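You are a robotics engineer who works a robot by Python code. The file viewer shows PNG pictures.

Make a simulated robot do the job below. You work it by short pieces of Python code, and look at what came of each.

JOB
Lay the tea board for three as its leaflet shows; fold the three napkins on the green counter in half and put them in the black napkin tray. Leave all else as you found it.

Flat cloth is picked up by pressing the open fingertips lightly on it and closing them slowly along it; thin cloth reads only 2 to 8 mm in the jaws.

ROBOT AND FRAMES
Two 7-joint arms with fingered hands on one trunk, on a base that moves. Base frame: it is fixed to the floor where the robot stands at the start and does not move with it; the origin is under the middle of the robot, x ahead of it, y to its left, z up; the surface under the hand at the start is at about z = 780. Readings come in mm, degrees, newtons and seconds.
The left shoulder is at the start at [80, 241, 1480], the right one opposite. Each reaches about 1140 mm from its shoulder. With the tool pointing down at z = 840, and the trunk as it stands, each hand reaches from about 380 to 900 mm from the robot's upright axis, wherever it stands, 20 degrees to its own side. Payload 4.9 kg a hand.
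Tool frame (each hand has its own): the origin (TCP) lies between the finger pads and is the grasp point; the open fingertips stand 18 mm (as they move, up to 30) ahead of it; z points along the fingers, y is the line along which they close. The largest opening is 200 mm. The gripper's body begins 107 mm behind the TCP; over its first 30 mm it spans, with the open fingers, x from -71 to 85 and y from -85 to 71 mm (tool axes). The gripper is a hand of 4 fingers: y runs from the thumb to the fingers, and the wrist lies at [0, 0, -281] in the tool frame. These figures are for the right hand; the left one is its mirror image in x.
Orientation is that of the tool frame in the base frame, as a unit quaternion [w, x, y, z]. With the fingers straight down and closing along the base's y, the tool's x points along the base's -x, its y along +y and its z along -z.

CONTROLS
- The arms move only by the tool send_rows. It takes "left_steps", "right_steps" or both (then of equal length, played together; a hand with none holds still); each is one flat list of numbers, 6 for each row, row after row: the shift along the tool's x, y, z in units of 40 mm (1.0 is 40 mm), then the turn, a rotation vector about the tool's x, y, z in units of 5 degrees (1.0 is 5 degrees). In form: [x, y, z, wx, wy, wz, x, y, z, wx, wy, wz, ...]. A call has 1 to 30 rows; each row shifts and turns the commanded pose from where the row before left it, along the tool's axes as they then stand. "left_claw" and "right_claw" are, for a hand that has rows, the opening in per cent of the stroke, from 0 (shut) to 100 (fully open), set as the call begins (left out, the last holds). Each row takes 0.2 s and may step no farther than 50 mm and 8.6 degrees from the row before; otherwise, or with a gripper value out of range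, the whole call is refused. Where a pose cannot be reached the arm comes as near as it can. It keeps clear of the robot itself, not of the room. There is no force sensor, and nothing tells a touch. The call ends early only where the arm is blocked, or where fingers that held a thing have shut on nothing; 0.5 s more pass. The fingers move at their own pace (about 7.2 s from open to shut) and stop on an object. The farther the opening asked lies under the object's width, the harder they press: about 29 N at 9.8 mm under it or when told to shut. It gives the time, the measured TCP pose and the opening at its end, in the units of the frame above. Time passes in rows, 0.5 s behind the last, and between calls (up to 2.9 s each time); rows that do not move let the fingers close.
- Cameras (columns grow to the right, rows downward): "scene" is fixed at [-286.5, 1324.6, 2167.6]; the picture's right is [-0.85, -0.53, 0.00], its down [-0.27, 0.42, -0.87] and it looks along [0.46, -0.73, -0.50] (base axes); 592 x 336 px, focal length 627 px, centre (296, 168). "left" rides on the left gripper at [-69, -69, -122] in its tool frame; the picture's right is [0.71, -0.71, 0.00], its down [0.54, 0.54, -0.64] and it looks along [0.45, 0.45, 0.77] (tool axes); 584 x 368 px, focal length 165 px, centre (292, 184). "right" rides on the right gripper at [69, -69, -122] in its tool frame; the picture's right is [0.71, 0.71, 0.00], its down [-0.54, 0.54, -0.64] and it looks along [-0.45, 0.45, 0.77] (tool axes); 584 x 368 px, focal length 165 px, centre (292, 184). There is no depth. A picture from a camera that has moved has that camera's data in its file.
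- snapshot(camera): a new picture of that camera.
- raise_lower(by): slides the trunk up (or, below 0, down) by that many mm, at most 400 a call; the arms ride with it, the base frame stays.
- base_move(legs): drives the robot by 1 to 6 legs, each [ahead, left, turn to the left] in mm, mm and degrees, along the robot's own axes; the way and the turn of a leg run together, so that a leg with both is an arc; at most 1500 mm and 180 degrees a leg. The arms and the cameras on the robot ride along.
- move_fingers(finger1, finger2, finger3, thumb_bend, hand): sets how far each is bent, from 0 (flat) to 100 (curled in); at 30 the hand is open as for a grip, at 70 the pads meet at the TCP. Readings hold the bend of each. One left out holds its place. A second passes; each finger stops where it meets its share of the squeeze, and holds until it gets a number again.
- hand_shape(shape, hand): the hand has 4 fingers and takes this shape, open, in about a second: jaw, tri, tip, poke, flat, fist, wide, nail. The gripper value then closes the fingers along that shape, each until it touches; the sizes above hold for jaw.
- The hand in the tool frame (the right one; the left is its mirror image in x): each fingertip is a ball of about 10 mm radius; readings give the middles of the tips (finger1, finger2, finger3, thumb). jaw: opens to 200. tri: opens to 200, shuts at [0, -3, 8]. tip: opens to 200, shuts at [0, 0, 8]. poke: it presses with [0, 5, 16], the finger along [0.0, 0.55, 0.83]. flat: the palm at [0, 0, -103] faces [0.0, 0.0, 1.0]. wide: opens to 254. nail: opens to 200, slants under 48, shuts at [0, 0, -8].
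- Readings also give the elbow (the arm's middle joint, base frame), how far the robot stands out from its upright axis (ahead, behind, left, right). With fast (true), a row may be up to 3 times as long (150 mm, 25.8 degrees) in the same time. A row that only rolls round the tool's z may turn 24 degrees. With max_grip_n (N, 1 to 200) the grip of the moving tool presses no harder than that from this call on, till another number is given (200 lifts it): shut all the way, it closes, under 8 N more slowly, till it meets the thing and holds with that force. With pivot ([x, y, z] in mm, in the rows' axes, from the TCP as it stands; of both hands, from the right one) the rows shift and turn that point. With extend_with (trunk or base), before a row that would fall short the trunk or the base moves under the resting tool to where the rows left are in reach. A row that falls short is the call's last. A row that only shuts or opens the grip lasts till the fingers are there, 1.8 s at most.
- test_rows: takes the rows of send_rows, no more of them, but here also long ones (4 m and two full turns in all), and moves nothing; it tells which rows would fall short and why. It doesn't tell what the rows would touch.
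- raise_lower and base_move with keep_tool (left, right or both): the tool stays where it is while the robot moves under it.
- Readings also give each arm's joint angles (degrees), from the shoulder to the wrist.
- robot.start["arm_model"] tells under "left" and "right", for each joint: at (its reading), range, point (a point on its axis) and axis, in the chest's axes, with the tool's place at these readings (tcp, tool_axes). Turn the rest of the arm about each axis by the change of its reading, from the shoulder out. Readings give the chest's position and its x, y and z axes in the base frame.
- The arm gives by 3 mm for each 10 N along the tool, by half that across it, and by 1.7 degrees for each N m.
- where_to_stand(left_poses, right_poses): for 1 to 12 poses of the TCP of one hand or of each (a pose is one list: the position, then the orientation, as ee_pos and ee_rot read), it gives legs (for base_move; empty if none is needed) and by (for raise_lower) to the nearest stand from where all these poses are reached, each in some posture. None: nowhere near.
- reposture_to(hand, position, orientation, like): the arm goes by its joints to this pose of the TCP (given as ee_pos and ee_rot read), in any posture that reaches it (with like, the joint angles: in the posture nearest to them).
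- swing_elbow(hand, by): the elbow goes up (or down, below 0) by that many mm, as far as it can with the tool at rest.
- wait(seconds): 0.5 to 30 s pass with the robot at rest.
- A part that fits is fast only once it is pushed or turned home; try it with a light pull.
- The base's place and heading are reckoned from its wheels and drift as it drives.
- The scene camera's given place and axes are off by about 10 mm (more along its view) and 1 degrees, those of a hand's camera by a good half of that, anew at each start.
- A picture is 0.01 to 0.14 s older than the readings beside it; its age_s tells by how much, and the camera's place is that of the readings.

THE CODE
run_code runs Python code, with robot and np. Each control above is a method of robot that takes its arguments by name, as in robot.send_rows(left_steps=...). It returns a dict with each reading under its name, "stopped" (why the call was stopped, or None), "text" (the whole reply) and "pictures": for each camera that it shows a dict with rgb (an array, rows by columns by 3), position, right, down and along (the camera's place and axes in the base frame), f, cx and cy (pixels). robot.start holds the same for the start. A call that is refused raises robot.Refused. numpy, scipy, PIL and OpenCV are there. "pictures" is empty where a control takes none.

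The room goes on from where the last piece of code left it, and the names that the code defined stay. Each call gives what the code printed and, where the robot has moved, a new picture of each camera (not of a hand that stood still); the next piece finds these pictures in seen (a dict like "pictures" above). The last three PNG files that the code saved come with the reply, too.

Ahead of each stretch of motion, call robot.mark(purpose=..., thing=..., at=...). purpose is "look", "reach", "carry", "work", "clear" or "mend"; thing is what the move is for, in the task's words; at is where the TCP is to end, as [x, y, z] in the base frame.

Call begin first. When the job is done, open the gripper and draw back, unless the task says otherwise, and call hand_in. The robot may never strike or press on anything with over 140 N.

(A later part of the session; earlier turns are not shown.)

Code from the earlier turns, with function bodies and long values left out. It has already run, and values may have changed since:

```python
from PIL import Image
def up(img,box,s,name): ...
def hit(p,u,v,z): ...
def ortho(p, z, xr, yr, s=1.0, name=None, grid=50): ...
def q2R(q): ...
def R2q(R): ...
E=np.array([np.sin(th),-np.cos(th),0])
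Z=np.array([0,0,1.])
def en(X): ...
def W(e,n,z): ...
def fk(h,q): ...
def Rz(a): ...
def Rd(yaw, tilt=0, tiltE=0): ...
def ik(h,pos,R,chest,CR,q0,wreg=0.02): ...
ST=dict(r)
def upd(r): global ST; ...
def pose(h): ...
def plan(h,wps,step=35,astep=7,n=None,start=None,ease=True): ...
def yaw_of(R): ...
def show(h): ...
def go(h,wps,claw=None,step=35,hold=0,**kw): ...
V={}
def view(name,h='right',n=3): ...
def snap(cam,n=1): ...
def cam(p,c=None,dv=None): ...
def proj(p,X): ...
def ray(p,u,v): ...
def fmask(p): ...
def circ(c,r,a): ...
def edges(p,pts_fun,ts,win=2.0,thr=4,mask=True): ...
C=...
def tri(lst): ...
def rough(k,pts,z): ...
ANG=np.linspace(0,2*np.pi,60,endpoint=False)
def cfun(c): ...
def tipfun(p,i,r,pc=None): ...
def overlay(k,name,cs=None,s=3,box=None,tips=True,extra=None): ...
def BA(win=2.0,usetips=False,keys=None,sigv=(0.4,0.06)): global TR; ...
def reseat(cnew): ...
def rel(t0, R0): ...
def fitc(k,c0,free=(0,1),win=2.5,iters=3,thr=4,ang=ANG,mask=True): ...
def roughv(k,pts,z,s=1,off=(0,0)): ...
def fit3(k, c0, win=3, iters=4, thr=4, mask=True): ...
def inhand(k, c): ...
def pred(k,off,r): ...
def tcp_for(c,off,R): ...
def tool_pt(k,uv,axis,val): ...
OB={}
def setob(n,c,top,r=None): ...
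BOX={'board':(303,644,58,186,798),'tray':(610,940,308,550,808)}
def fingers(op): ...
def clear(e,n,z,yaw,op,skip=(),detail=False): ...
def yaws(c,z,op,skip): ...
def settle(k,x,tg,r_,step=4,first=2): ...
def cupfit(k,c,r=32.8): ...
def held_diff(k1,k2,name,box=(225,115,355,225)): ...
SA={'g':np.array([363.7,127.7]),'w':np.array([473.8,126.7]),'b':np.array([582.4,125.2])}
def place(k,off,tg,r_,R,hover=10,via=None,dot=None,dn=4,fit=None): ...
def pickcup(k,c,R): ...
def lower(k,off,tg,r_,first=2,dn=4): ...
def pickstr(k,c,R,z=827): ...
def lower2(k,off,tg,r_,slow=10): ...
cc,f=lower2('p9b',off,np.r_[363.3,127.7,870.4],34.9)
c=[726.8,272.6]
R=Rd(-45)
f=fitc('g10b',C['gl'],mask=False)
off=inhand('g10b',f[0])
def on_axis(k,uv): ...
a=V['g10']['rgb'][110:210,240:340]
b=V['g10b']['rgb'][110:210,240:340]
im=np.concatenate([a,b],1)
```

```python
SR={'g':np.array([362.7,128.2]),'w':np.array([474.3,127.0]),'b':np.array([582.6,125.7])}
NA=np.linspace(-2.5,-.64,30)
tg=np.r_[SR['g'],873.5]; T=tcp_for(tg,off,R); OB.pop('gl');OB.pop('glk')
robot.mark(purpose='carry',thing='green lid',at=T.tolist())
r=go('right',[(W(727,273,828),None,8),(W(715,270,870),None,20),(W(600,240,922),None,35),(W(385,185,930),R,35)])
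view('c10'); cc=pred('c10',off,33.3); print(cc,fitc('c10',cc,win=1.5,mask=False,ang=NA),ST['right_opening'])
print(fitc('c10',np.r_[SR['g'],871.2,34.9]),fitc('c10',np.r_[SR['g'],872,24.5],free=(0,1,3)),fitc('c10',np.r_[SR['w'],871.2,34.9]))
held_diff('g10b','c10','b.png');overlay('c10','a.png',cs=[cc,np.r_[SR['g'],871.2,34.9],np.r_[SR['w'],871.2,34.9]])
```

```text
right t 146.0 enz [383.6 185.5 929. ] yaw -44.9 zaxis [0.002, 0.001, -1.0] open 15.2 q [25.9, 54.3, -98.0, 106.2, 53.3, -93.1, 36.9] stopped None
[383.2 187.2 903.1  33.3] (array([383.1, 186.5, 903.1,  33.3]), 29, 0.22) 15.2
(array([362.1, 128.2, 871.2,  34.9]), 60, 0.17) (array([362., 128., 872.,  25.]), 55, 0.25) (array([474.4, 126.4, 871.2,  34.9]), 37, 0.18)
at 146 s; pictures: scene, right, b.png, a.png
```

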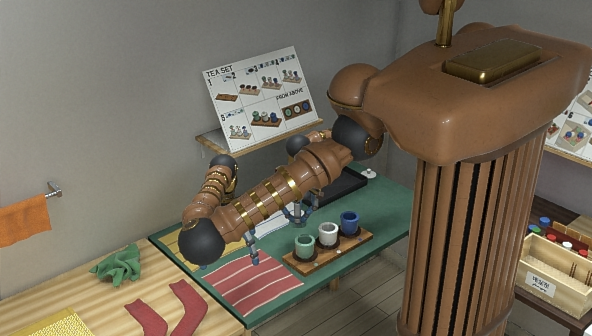

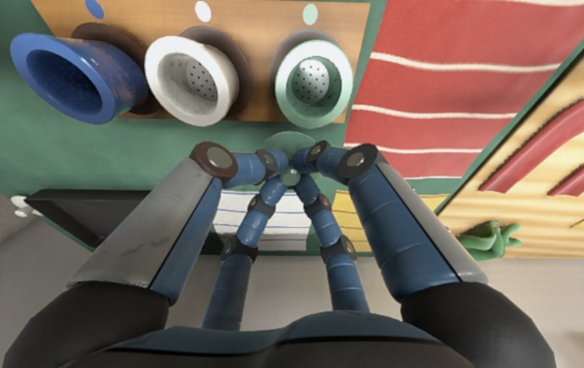

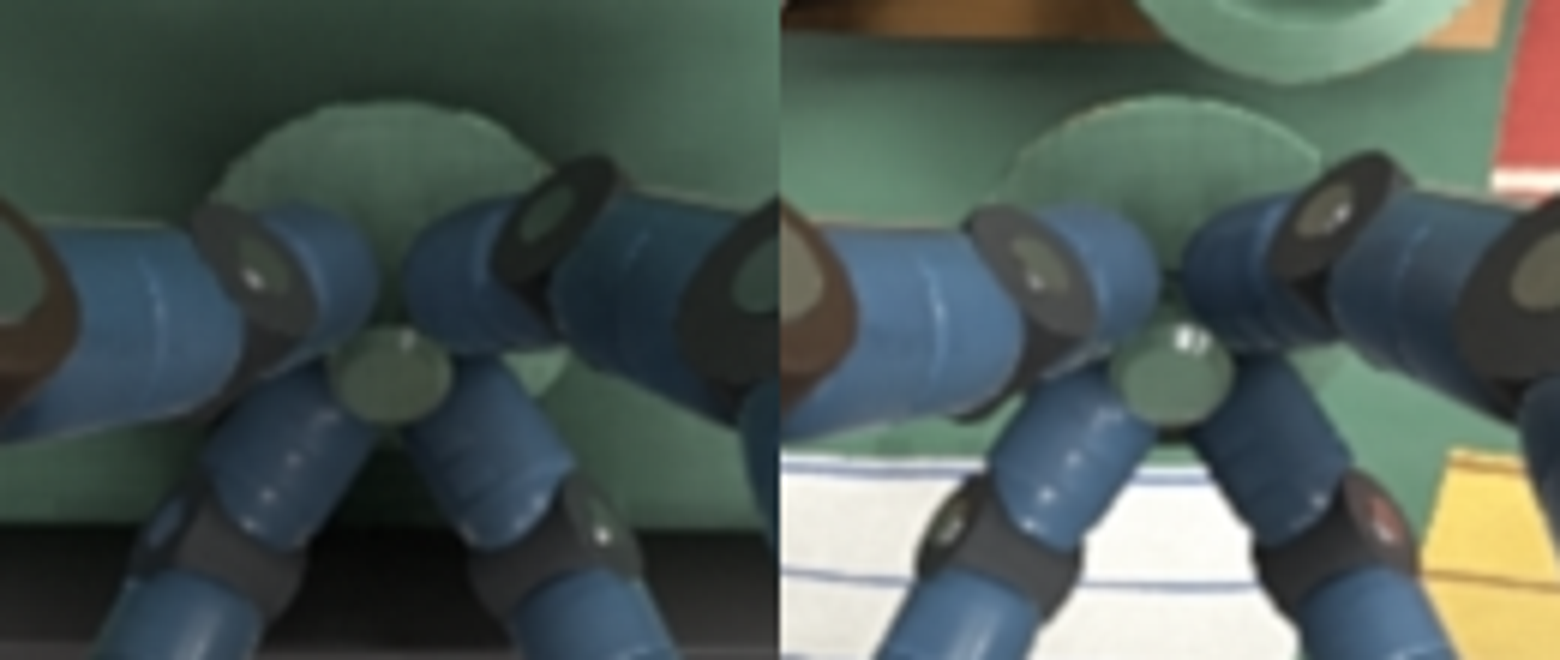

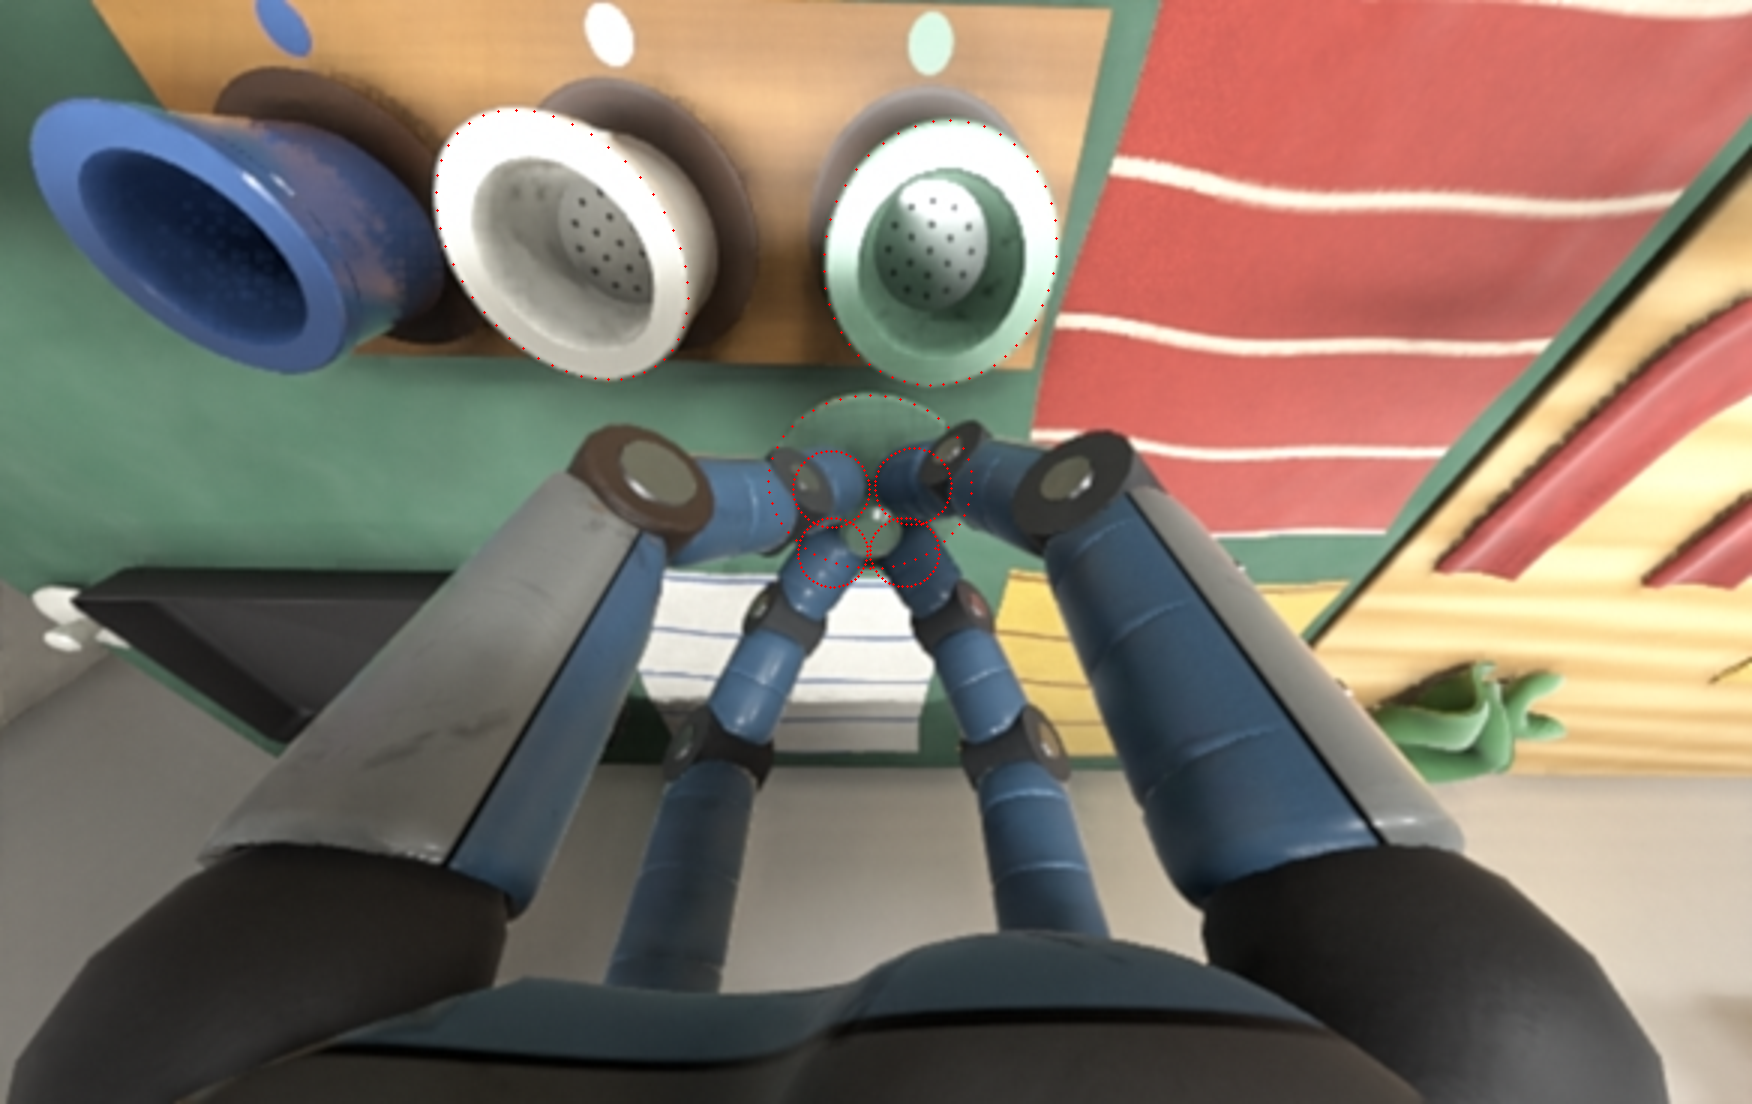

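```python
off=inhand('c10',[383.1,186.7,903.1]); SR['g']=np.array([362.3,128.2])
tg=np.r_[SR['g'],873.3]; T=tcp_for(tg,off,R)
r=go('right',[(T+Z*24,R,25),(T+Z*11,R,8)])
view('p10'); cc=pred('p10',off,33.3); print(cc,fitc('p10',cc,win=1.5,mask=False,ang=NA))
cc,f=lower('p10b',off,tg,33.3); print(fitc('p10b',cc,win=1.5,mask=False,ang=NA))
held_diff('p10','p10b','b.png')
```

```text
right t 147.3 enz [362.7 127.2 908.9] yaw -45.2 zaxis [0.0, 0.002, -1.0] open 15.2 q [24.7, 50.9, -101.7, 109.6, 49.3, -93.6, 43.1] stopped None
[362.1 128.4 883.   33.3] (array([362.1, 128.4, 883. ,  33.3]), 29, 0.19)
right t 148.2 enz [363.6 127.2 900. ] yaw -45.2 zaxis [0.002, 0.001, -1.0] open 15.2 q [25.0, 50.4, -102.3, 108.9, 48.6, -92.8, 42.7] stopped None
down [363.1 128.4 874.1  33.3] (array([362.3, 127.1, 874.1,  33.3]), 11, 0.14)
(array([363.2, 128.8, 874.1,  33.3]), 11, 0.28)
at 148 s; pictures: scene, right, b.png
```

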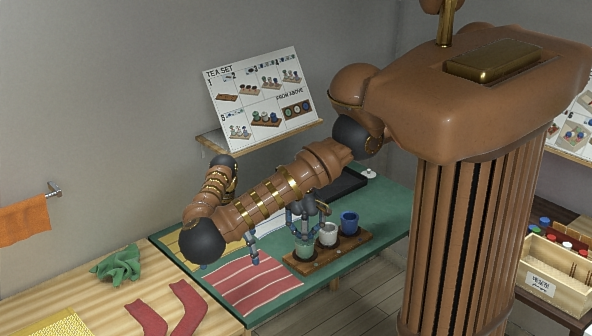

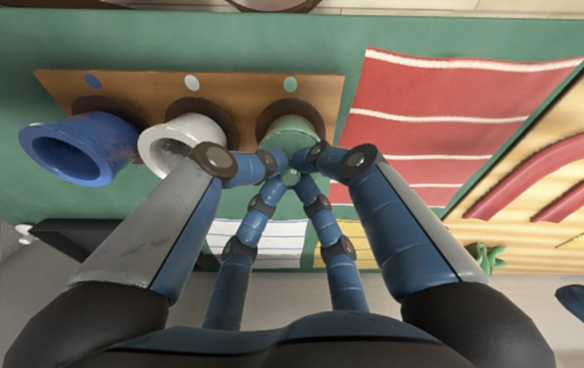

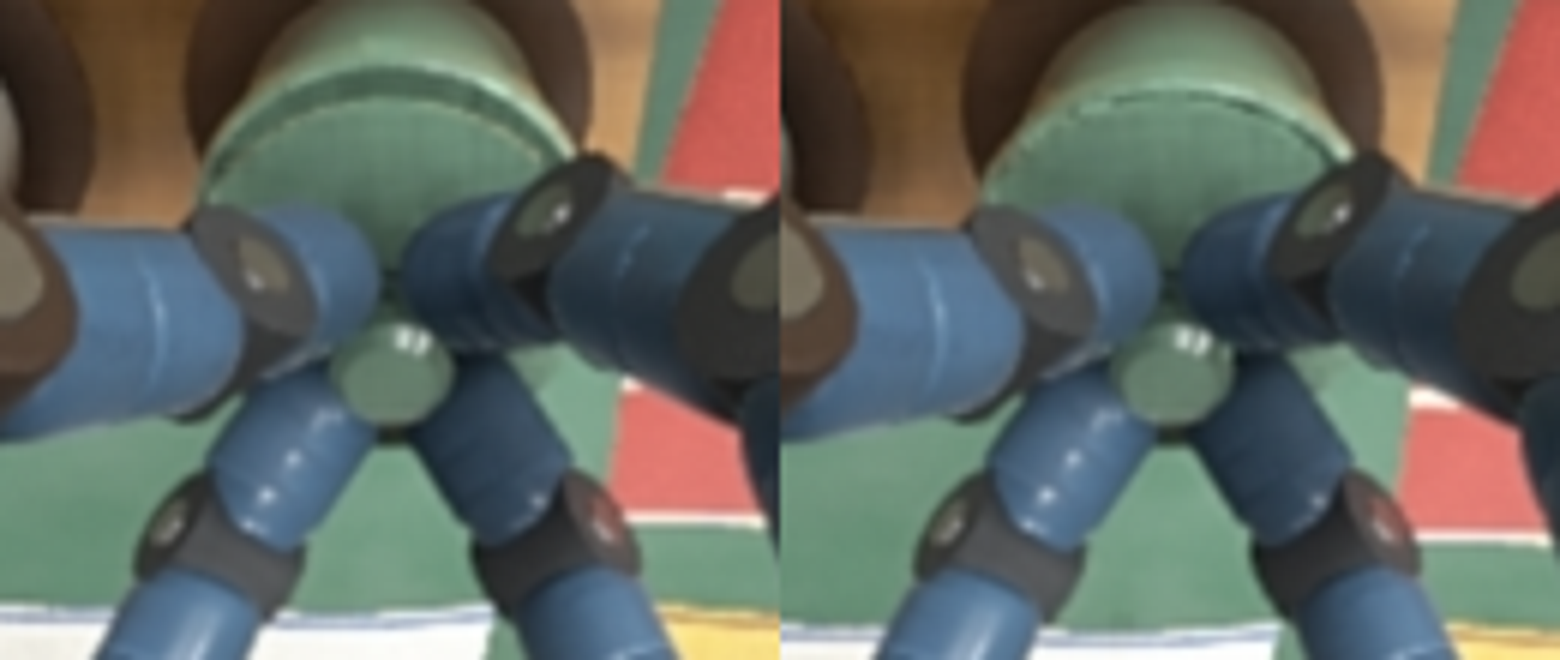

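```python
robot.mark(purpose='clear',thing='green lid',at=W(363,128,930).tolist())
r=go('right',[],claw=18,hold=1)
view('p10c'); print(fitc('p10c',cc,win=1.5,mask=False,ang=NA)); setob('C1k',SA['g'],898,9); setob('C1',SA['g'],880,35)
print('tray',tri([('a9',(1580,606)),('a10',(1103,580)),('a4',(880,640))]),tri([('c10',(75,600)),('a7',(552,689)),('a6',(671,565))]))
c=[973.0,382.7]
robot.mark(purpose='reach',thing='white lid',at=W(c[0],c[1],812).tolist())
r=go('right',[(W(363,128,930),None,15),(W(440,185,930),None,35)])
view('a11a'); overlay('a11a','b.png',cs=[np.r_[SR['g'],874.2,33.3]],s=6,box=(280,20,460,160))
r=go('right',[(W(700,240,915),None,42),(W(900,330,885),None,42),(W(c[0],c[1]-5,860),Rd(-45),30)])
view('a11'); f=fitc('a11',np.r_[c,786.4,33.3]); print(f)
overlay('a11','a.png',cs=[f[0]])
```

```text
right t 149.4 enz [363.4 127.4 899.5] yaw -45.2 zaxis [0.0, 0.002, -1.0] open 36.3 q [25.0, 50.4, -102.3, 108.8, 48.6, -92.8, 42.7] stopped None
(array([362.7, 127.2, 874.1,  33.3]), 13, 0.32)
tray [610.7 340.5 808.6] [915.2 337.9 808.7]
right t 150.9 enz [440.7 185.1 930.5] yaw -45.2 zaxis [-0.002, 0.0, -1.0] open 36.7 q [34.6, 55.0, -101.4, 110.8, 53.3, -92.8, 34.3] stopped None
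right t 155.0 enz [971.2 378.  862.2] yaw -45.2 zaxis [0.0, 0.002, -1.0] open 36.7 q [60.2, 66.3, -101.0, 65.2, 71.9, -70.6, -34.1] stopped None
(array([972.9, 383.5, 786.4,  33.3]), 30, 0.15)
at 155 s; pictures: scene, right, b.png, a.png
```

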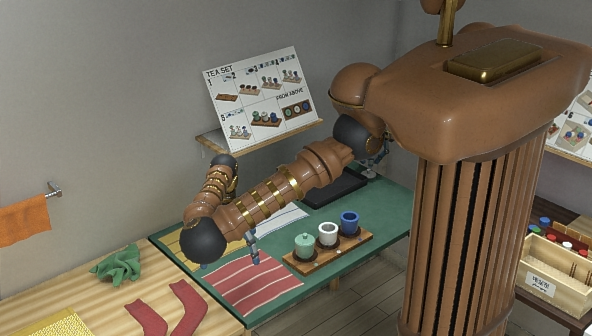

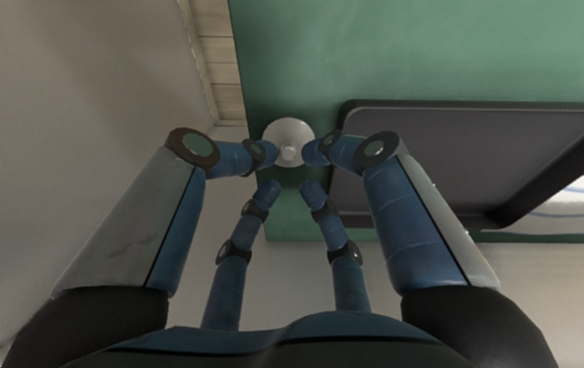

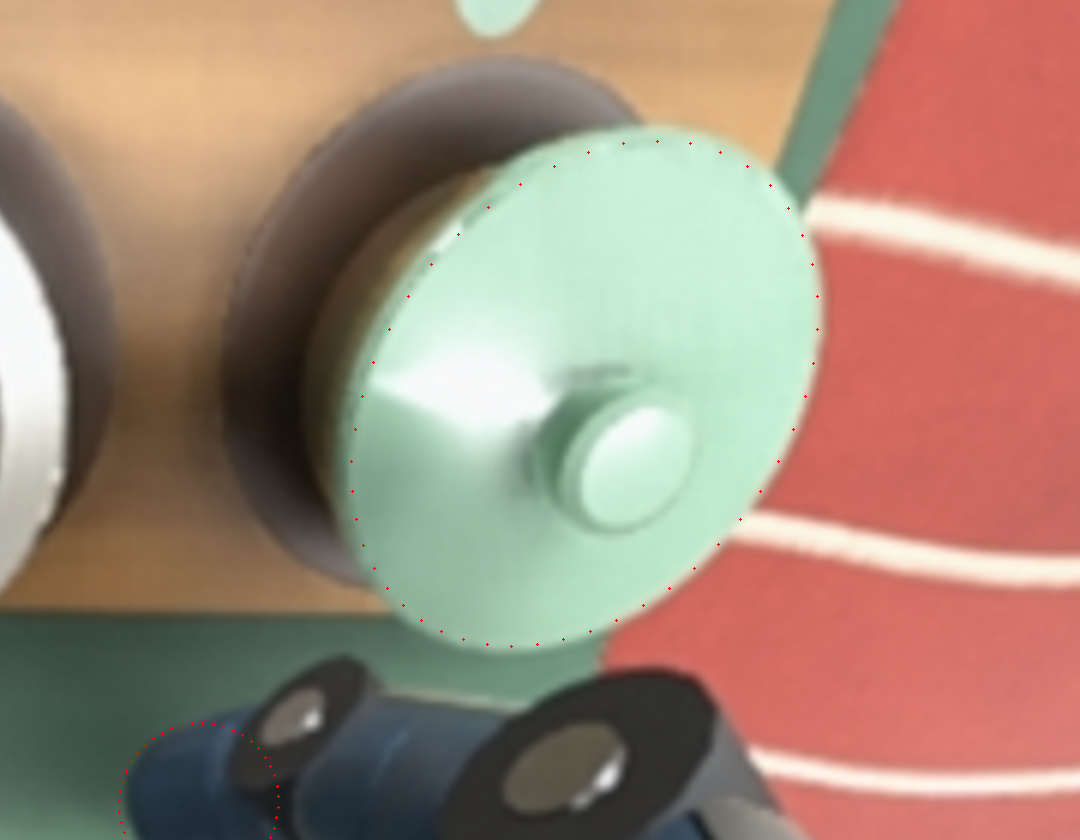

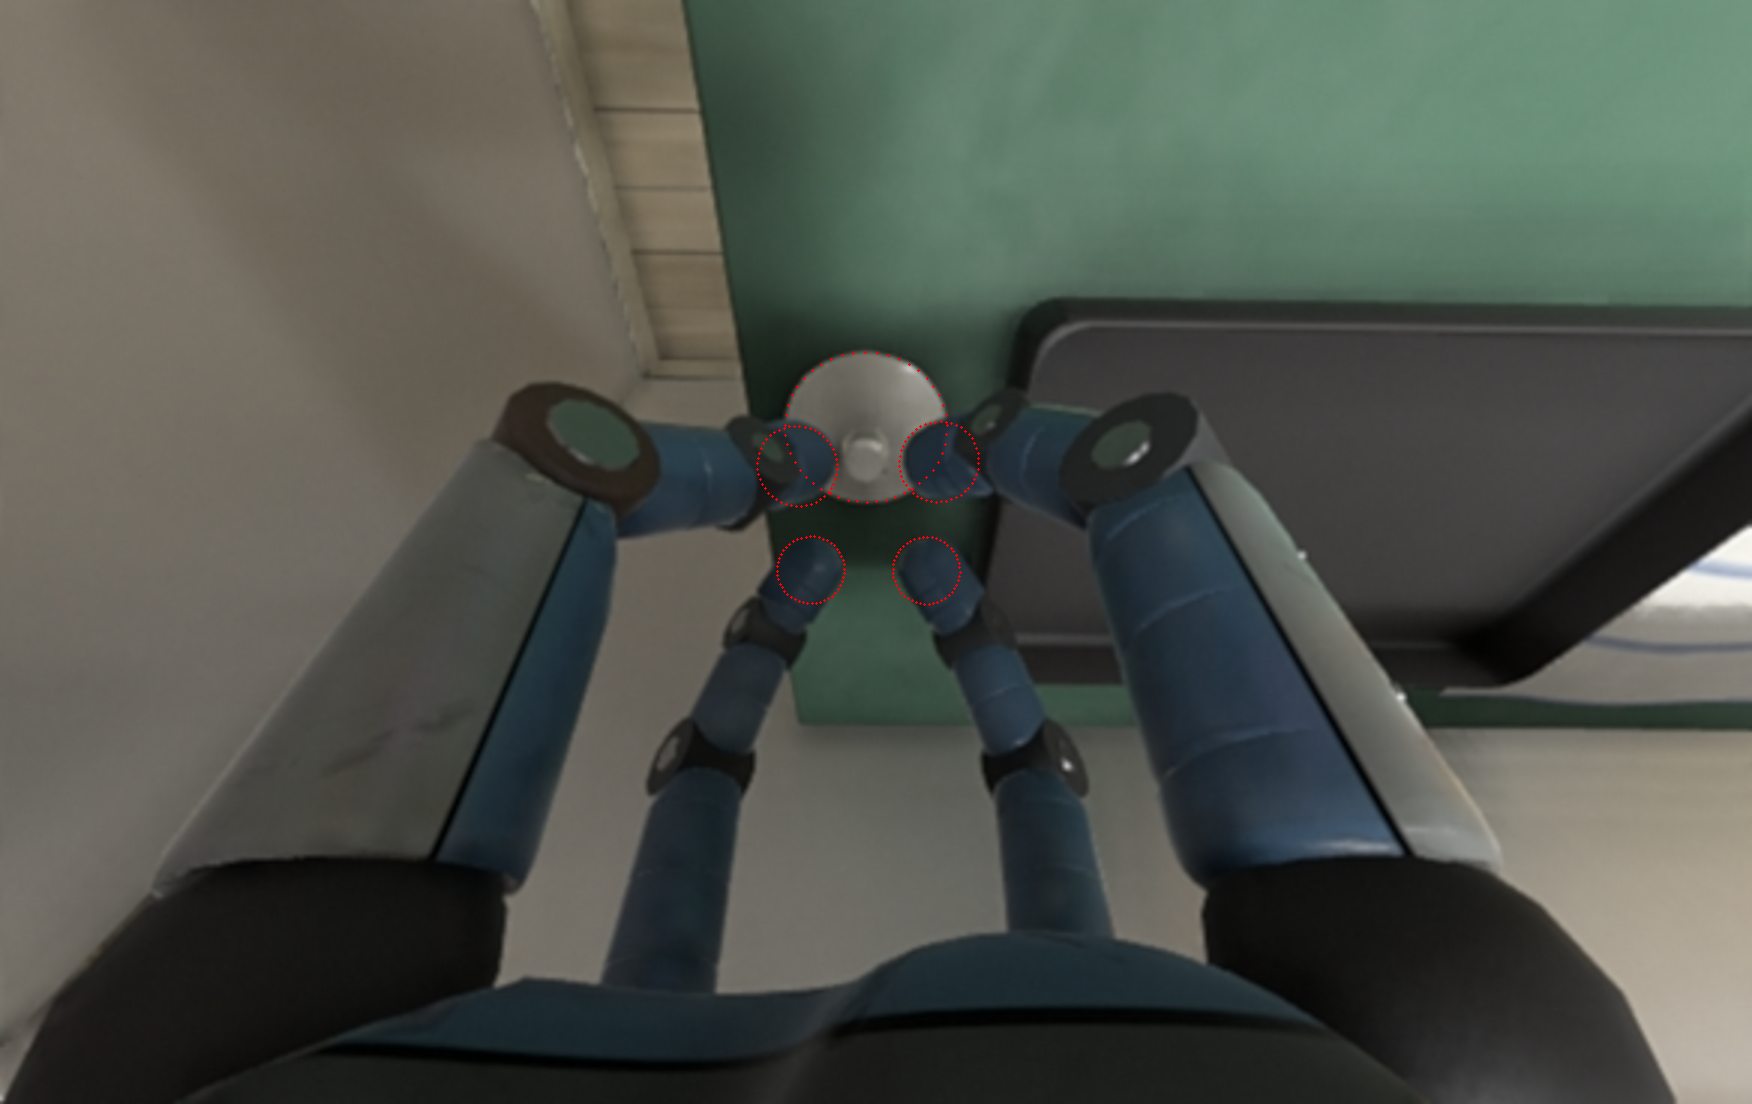

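```python
BOX['tray']=(607,920,335,565,809)
def picklid(k,c,R):
    go('right',[(W(c[0],c[1],835),R,18),(W(c[0],c[1],812.3),R,10)])
    go('right',[],claw=5,hold=2,max_grip_n=8); print(ST['right_fingertips'])
    view(k); f=fitc(k,np.r_[c[:2],786.4,33.3],mask=False,ang=NA,win=3.5); off=inhand(k,f[0]); print(f,off)
    assert 12<ST['right_opening']<19
    return off
print(clear(973,383,812,-45,36,['wl','wlk']))
R=Rd(-45); off=picklid('g11',[972.9,383.0],R); OB.pop('wl'); OB.pop('wlk')
tg=np.r_[SR['w'],873.3]; T=tcp_for(tg,off,R)
robot.mark(purpose='carry',thing='white lid',at=T.tolist())
r=go('right',[(W(973,383,828),None,8),(W(962,372,868),None,20),(W(860,290,895),None,38),(W(640,215,928),None,40),(W(495,180,930),R,35)])
view('c11'); cc=pred('c11',off,33.3); f=fitc('c11',cc,win=2,mask=False,ang=NA); print(cc,f,ST['right_opening'])
s1=fitc('c11',np.r_[SR['w'],871.2,34.9]); print(s1,fitc('c11',np.r_[SR['b'],871.2,34.9]))
held_diff('g11','c11','b.png')
```

```text
(np.float64(13.0), 'tray')
right t 156.5 enz [973.8 383.  812.1] yaw -44.7 zaxis [0.0, 0.0, -1.0] open 36.7 q [56.3, 63.0, -101.1, 56.1, 72.2, -66.4, -38.8] stopped None
right t 157.5 enz [973.8 383.  812. ] yaw -44.7 zaxis [0.0, 0.0, -1.0] open 17.2 q [56.3, 63.0, -101.1, 56.1, 72.2, -66.4, -38.8] stopped None
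[[17.0, -0.2, 6.9], [-0.8, 16.1, 7.3], [-15.6, 0.5, 7.4], [0.1, -18.1, 7.7]]
(array([973.2, 383.4, 786.4,  33.3]), 29, 0.18) [ 0.1  0.7 25.6]
right t 162.2 enz [494.2 179.9 929.6] yaw -44.7 zaxis [0.0, 0.002, -1.0] open 17.9 q [42.6, 56.4, -105.3, 114.8, 53.3, -91.8, 31.2] stopped None
[493.6 180.4 904.   33.3] (array([493.3, 180.8, 904. ,  33.3]), 30, 0.16) 17.9
(array([474.2, 126.5, 871.2,  34.9]), 58, 0.25) (array([582.1, 125.4, 871.2,  34.9]), 36, 0.24)
at 162 s; pictures: scene, right, b.png
```

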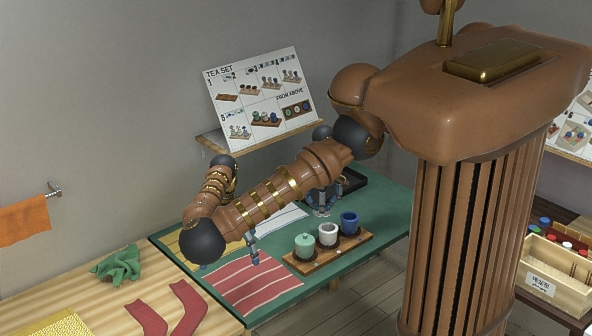

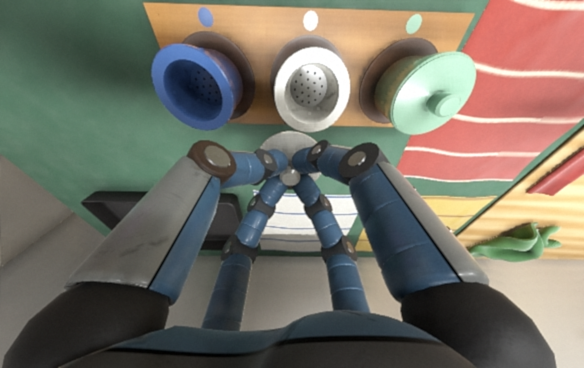

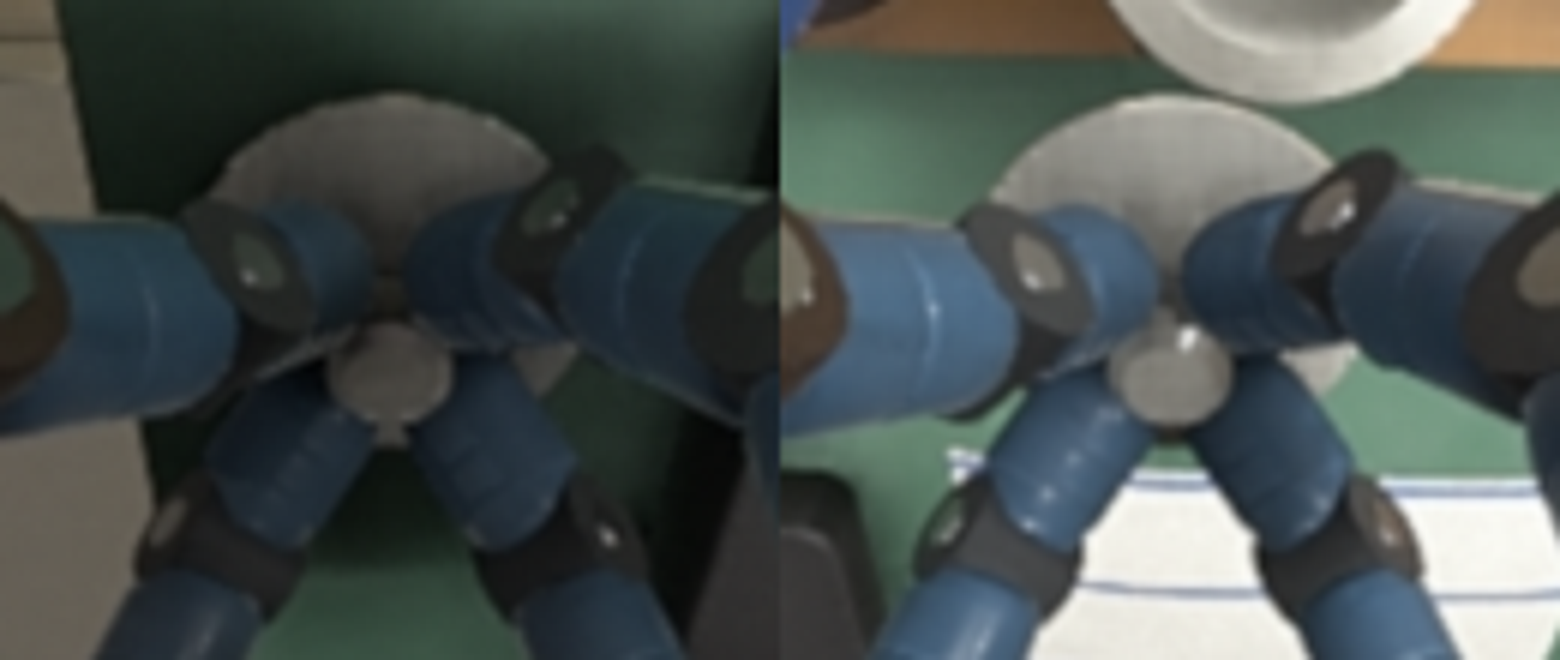

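```python
off=inhand('c11',f[0]); SR['w']=np.array([474.2,126.7])
tg=np.r_[SR['w'],873.3]; T=tcp_for(tg,off,R)
r=go('right',[(T+Z*24,R,25),(T+Z*11,R,8)])
view('p11'); cc=pred('p11',off,33.3); print(cc,fitc('p11',cc,win=1.5,mask=False,ang=NA))
cc,f=lower('p11b',off,tg,33.3); f=fitc('p11b',cc,win=1.5,mask=False,ang=NA); print(f)
held_diff('p11','p11b','b.png')
assert cc[2]<875
robot.mark(purpose='clear',thing='white lid',at=W(474,127,930).tolist())
r=go('right',[],claw=18,hold=1); view('p11c')
c=C['bl']
robot.mark(purpose='reach',thing='blue lid',at=W(c[0],c[1],812).tolist())
r=go('right',[(W(474,127,930),None,15),(W(680,110,920),None,38),(W(900,78,880),None,42),(W(c[0],c[1]-2,858),Rd(-45),30)])
view('a12'); f=fitc('a12',np.r_[c[:2],786.4,33.3]); print(f)
```

```text
right t 163.4 enz [475.5 125.8 909.8] yaw -45.2 zaxis [0.002, -0.0, -1.0] open 17.6 q [43.2, 53.0, -110.1, 118.7, 48.5, -92.8, 36.8] stopped None
[474.6 126.7 884.2  33.3] (array([474.5, 126.9, 884.2,  33.3]), 28, 0.17)
right t 164.4 enz [475.1 125.3 898.9] yaw -45.2 zaxis [0.002, -0.0, -1.0] open 17.6 q [43.3, 52.5, -110.9, 117.7, 47.7, -91.8, 36.4] stopped None
down [474.2 126.1 873.3  33.3] (array([471.3, 124.9, 873.3,  33.3]), 8, 0.52)
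(array([474.3, 125.5, 873.3,  33.3]), 10, 0.33)
right t 165.8 enz [474.7 125.6 898.8] yaw -45.2 zaxis [0.002, -0.0, -1.0] open 35.9 q [43.2, 52.5, -110.9, 117.6, 47.7, -91.8, 36.4] stopped None
right t 170.1 enz [967.   69.  858.3] yaw -45.2 zaxis [0.0, 0.0, -1.0] open 36.3 q [94.8, 78.3, -129.3, 111.9, 61.0, -60.0, -15.3] stopped None
(array([967.4,  71.6, 786.4,  33.3]), 31, 0.24)
at 170 s; pictures: scene, right, b.png
```

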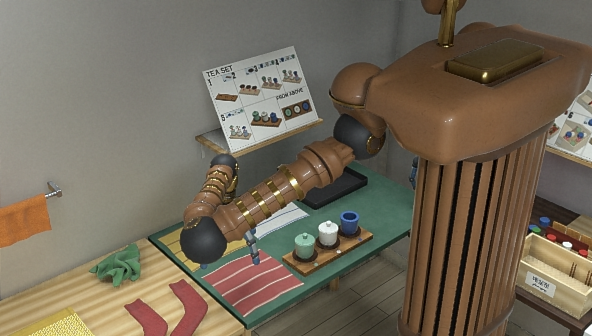

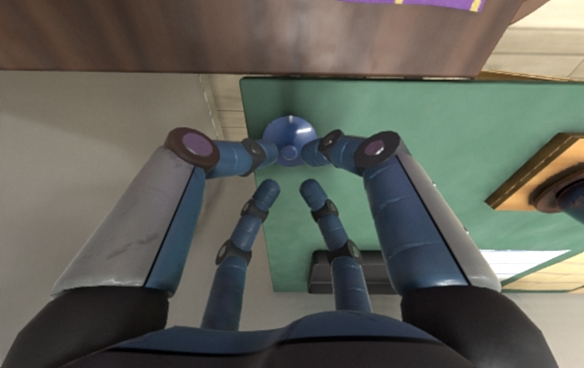

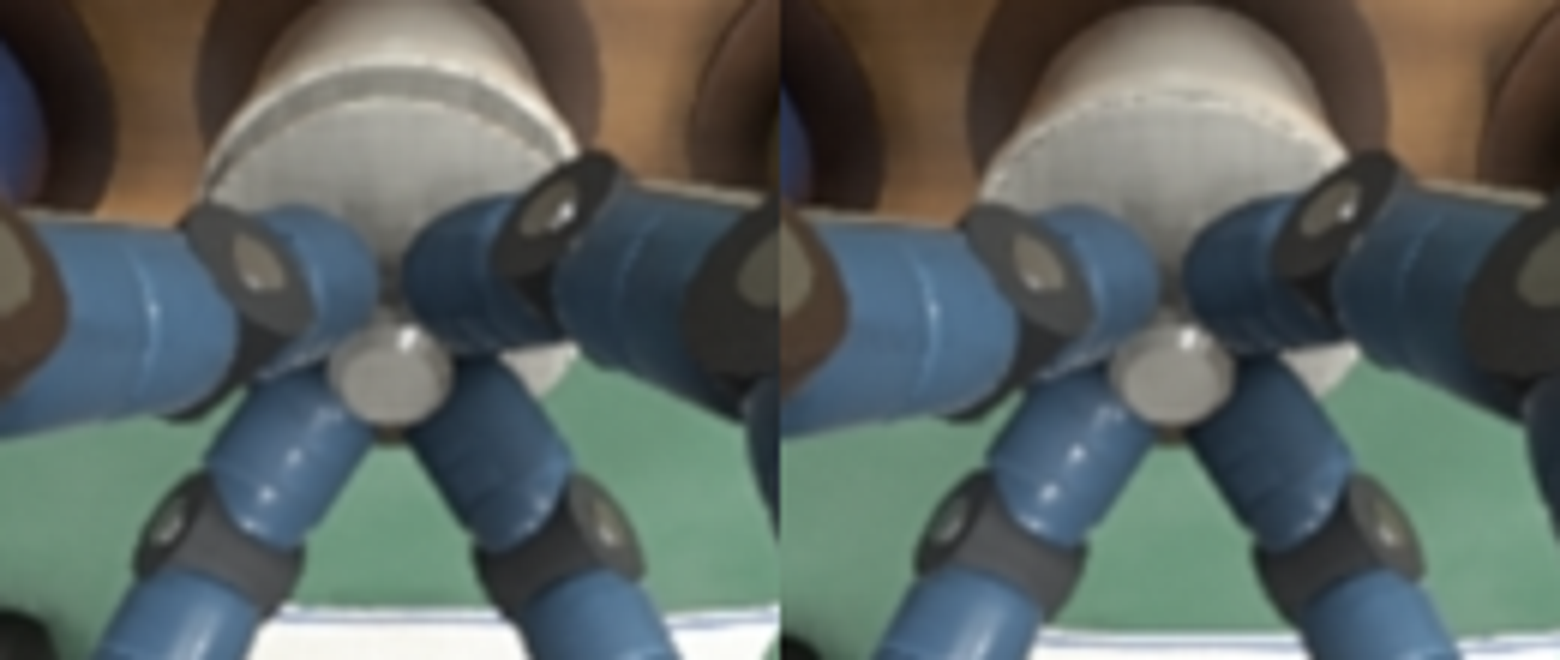

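```python
R=Rd(-45); off=picklid('g12',[967.4,71.3],R); OB.pop('bl'); OB.pop('blk')
SR['b']=np.array([582.3,125.5]); tg=np.r_[SR['b'],873.3]; T=tcp_for(tg,off,R)
robot.mark(purpose='carry',thing='blue lid',at=T.tolist())
r=go('right',[(W(967,71,828),None,8),(W(955,73,868),None,20),(W(720,110,924),None,40),(T+Z*25+E*25,R,35),(T+Z*20,R,22),(T+Z*11,R,8)])
view('p12'); cc=pred('p12',off,33.3); f=fitc('p12',cc,win=2,mask=False,ang=NA); print(cc,f,ST['right_opening'],fitc('p12',C['db'],ang=ANG[::3]))
held_diff('g12','p12','b.png')
```

```text
right t 171.4 enz [967.1  71.1 812.6] yaw -44.7 zaxis [-0.0, -0.002, -1.0] open 36.3 q [93.2, 74.7, -131.7, 106.4, 58.9, -57.3, -16.6] stopped None
right t 172.7 enz [967.2  70.9 812.1] yaw -44.7 zaxis [-0.0, -0.002, -1.0] open 16.4 q [93.2, 74.6, -131.7, 106.4, 58.8, -57.2, -16.5] stopped None
[[16.4, 0.0, 7.3], [-0.1, 17.3, 6.8], [-15.6, -0.7, 7.2], [-0.1, -16.2, 7.8]]
(array([966.7,  72.4, 786.4,  33.3]), 29, 0.2) [-0.8  1.5 25.7]
right t 177.0 enz [583.4 124.1 909.6] yaw -44.8 zaxis [-0.002, 0.0, -1.0] open 16.4 q [58.3, 59.6, -117.3, 123.9, 49.9, -87.2, 29.1] stopped None
[582.9 125.8 883.9  33.3] (array([583.1, 124.8, 883.9,  33.3]), 25, 0.13) 16.4 (array([583.5,  69.2, 798.8,   7.6]), 20, 0.58)
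at 177 s; pictures: scene, right, b.png
```

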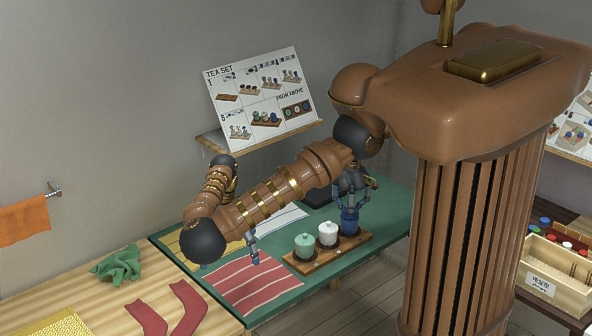

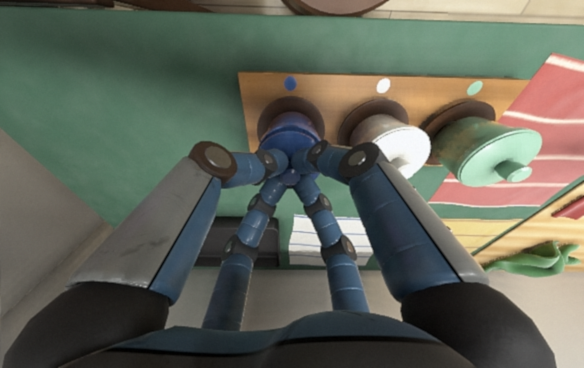

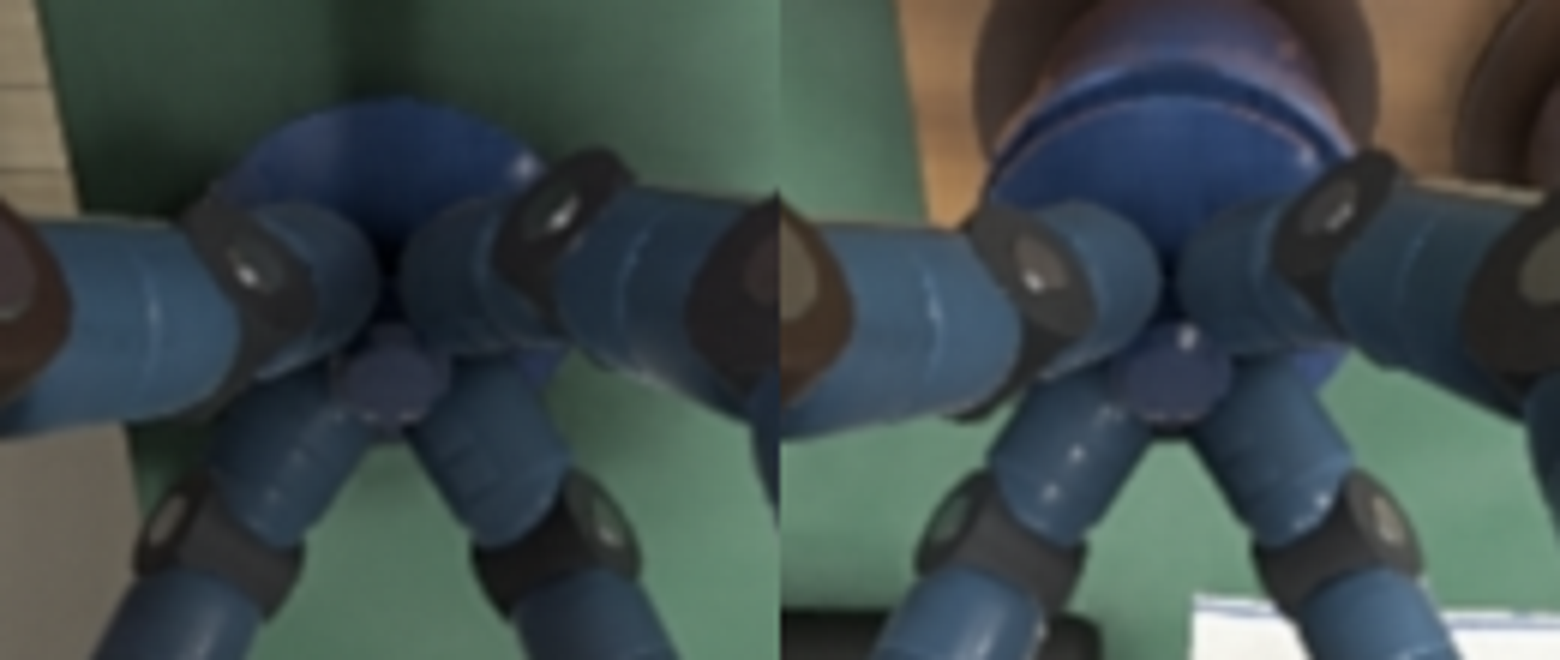

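```python
off=inhand('p12',[583.0,125.2,883.9])
cc,f=lower('p12b',off,np.r_[582.5,125.7,873.2],33.3); f=fitc('p12b',cc,win=1.5,mask=False,ang=NA); print(f)
held_diff('p12','p12b','b.png')
assert cc[2]<875
robot.mark(purpose='clear',thing='blue lid',at=W(490,190,975).tolist())
r=go('right',[],claw=20,hold=1); view('p12c')
r=go('right',[(W(582,125,932),None,15),(W(490,185,965),Rd(-45),32)])
view('f1'); overlay('f1','a.png',cs=[np.r_[SR[k],874,33.3] for k in 'gwb']+[np.r_[SR[k],896,8.5] for k in 'gwb'],s=5,box=(130,10,470,170))
```

```text
right t 178.1 enz [583.2 124.8 899.5] yaw -44.8 zaxis [0.0, 0.0, -1.0] open 16.4 q [58.3, 59.1, -118.0, 122.8, 49.1, -86.4, 28.7] stopped None
down [582.8 125.9 873.8  33.3] (array([582.8, 125.9, 873.8,  33.3]), 0, 9)
(array([583.1, 124.1, 873.8,  33.3]), 27, 0.27)
right t 179.4 enz [583.2 125.  899.1] yaw -44.8 zaxis [-0.002, 0.0, -1.0] open 39.8 q [58.3, 59.1, -118.1, 122.7, 49.1, -86.3, 28.7] stopped None
right t 181.2 enz [489.6 184.7 964.6] yaw -45.2 zaxis [0.001, -0.002, -1.0] open 39.8 q [40.9, 58.8, -102.1, 116.5, 56.9, -94.1, 33.3] stopped None
at 181 s; pictures: scene, right, b.png, a.png
```

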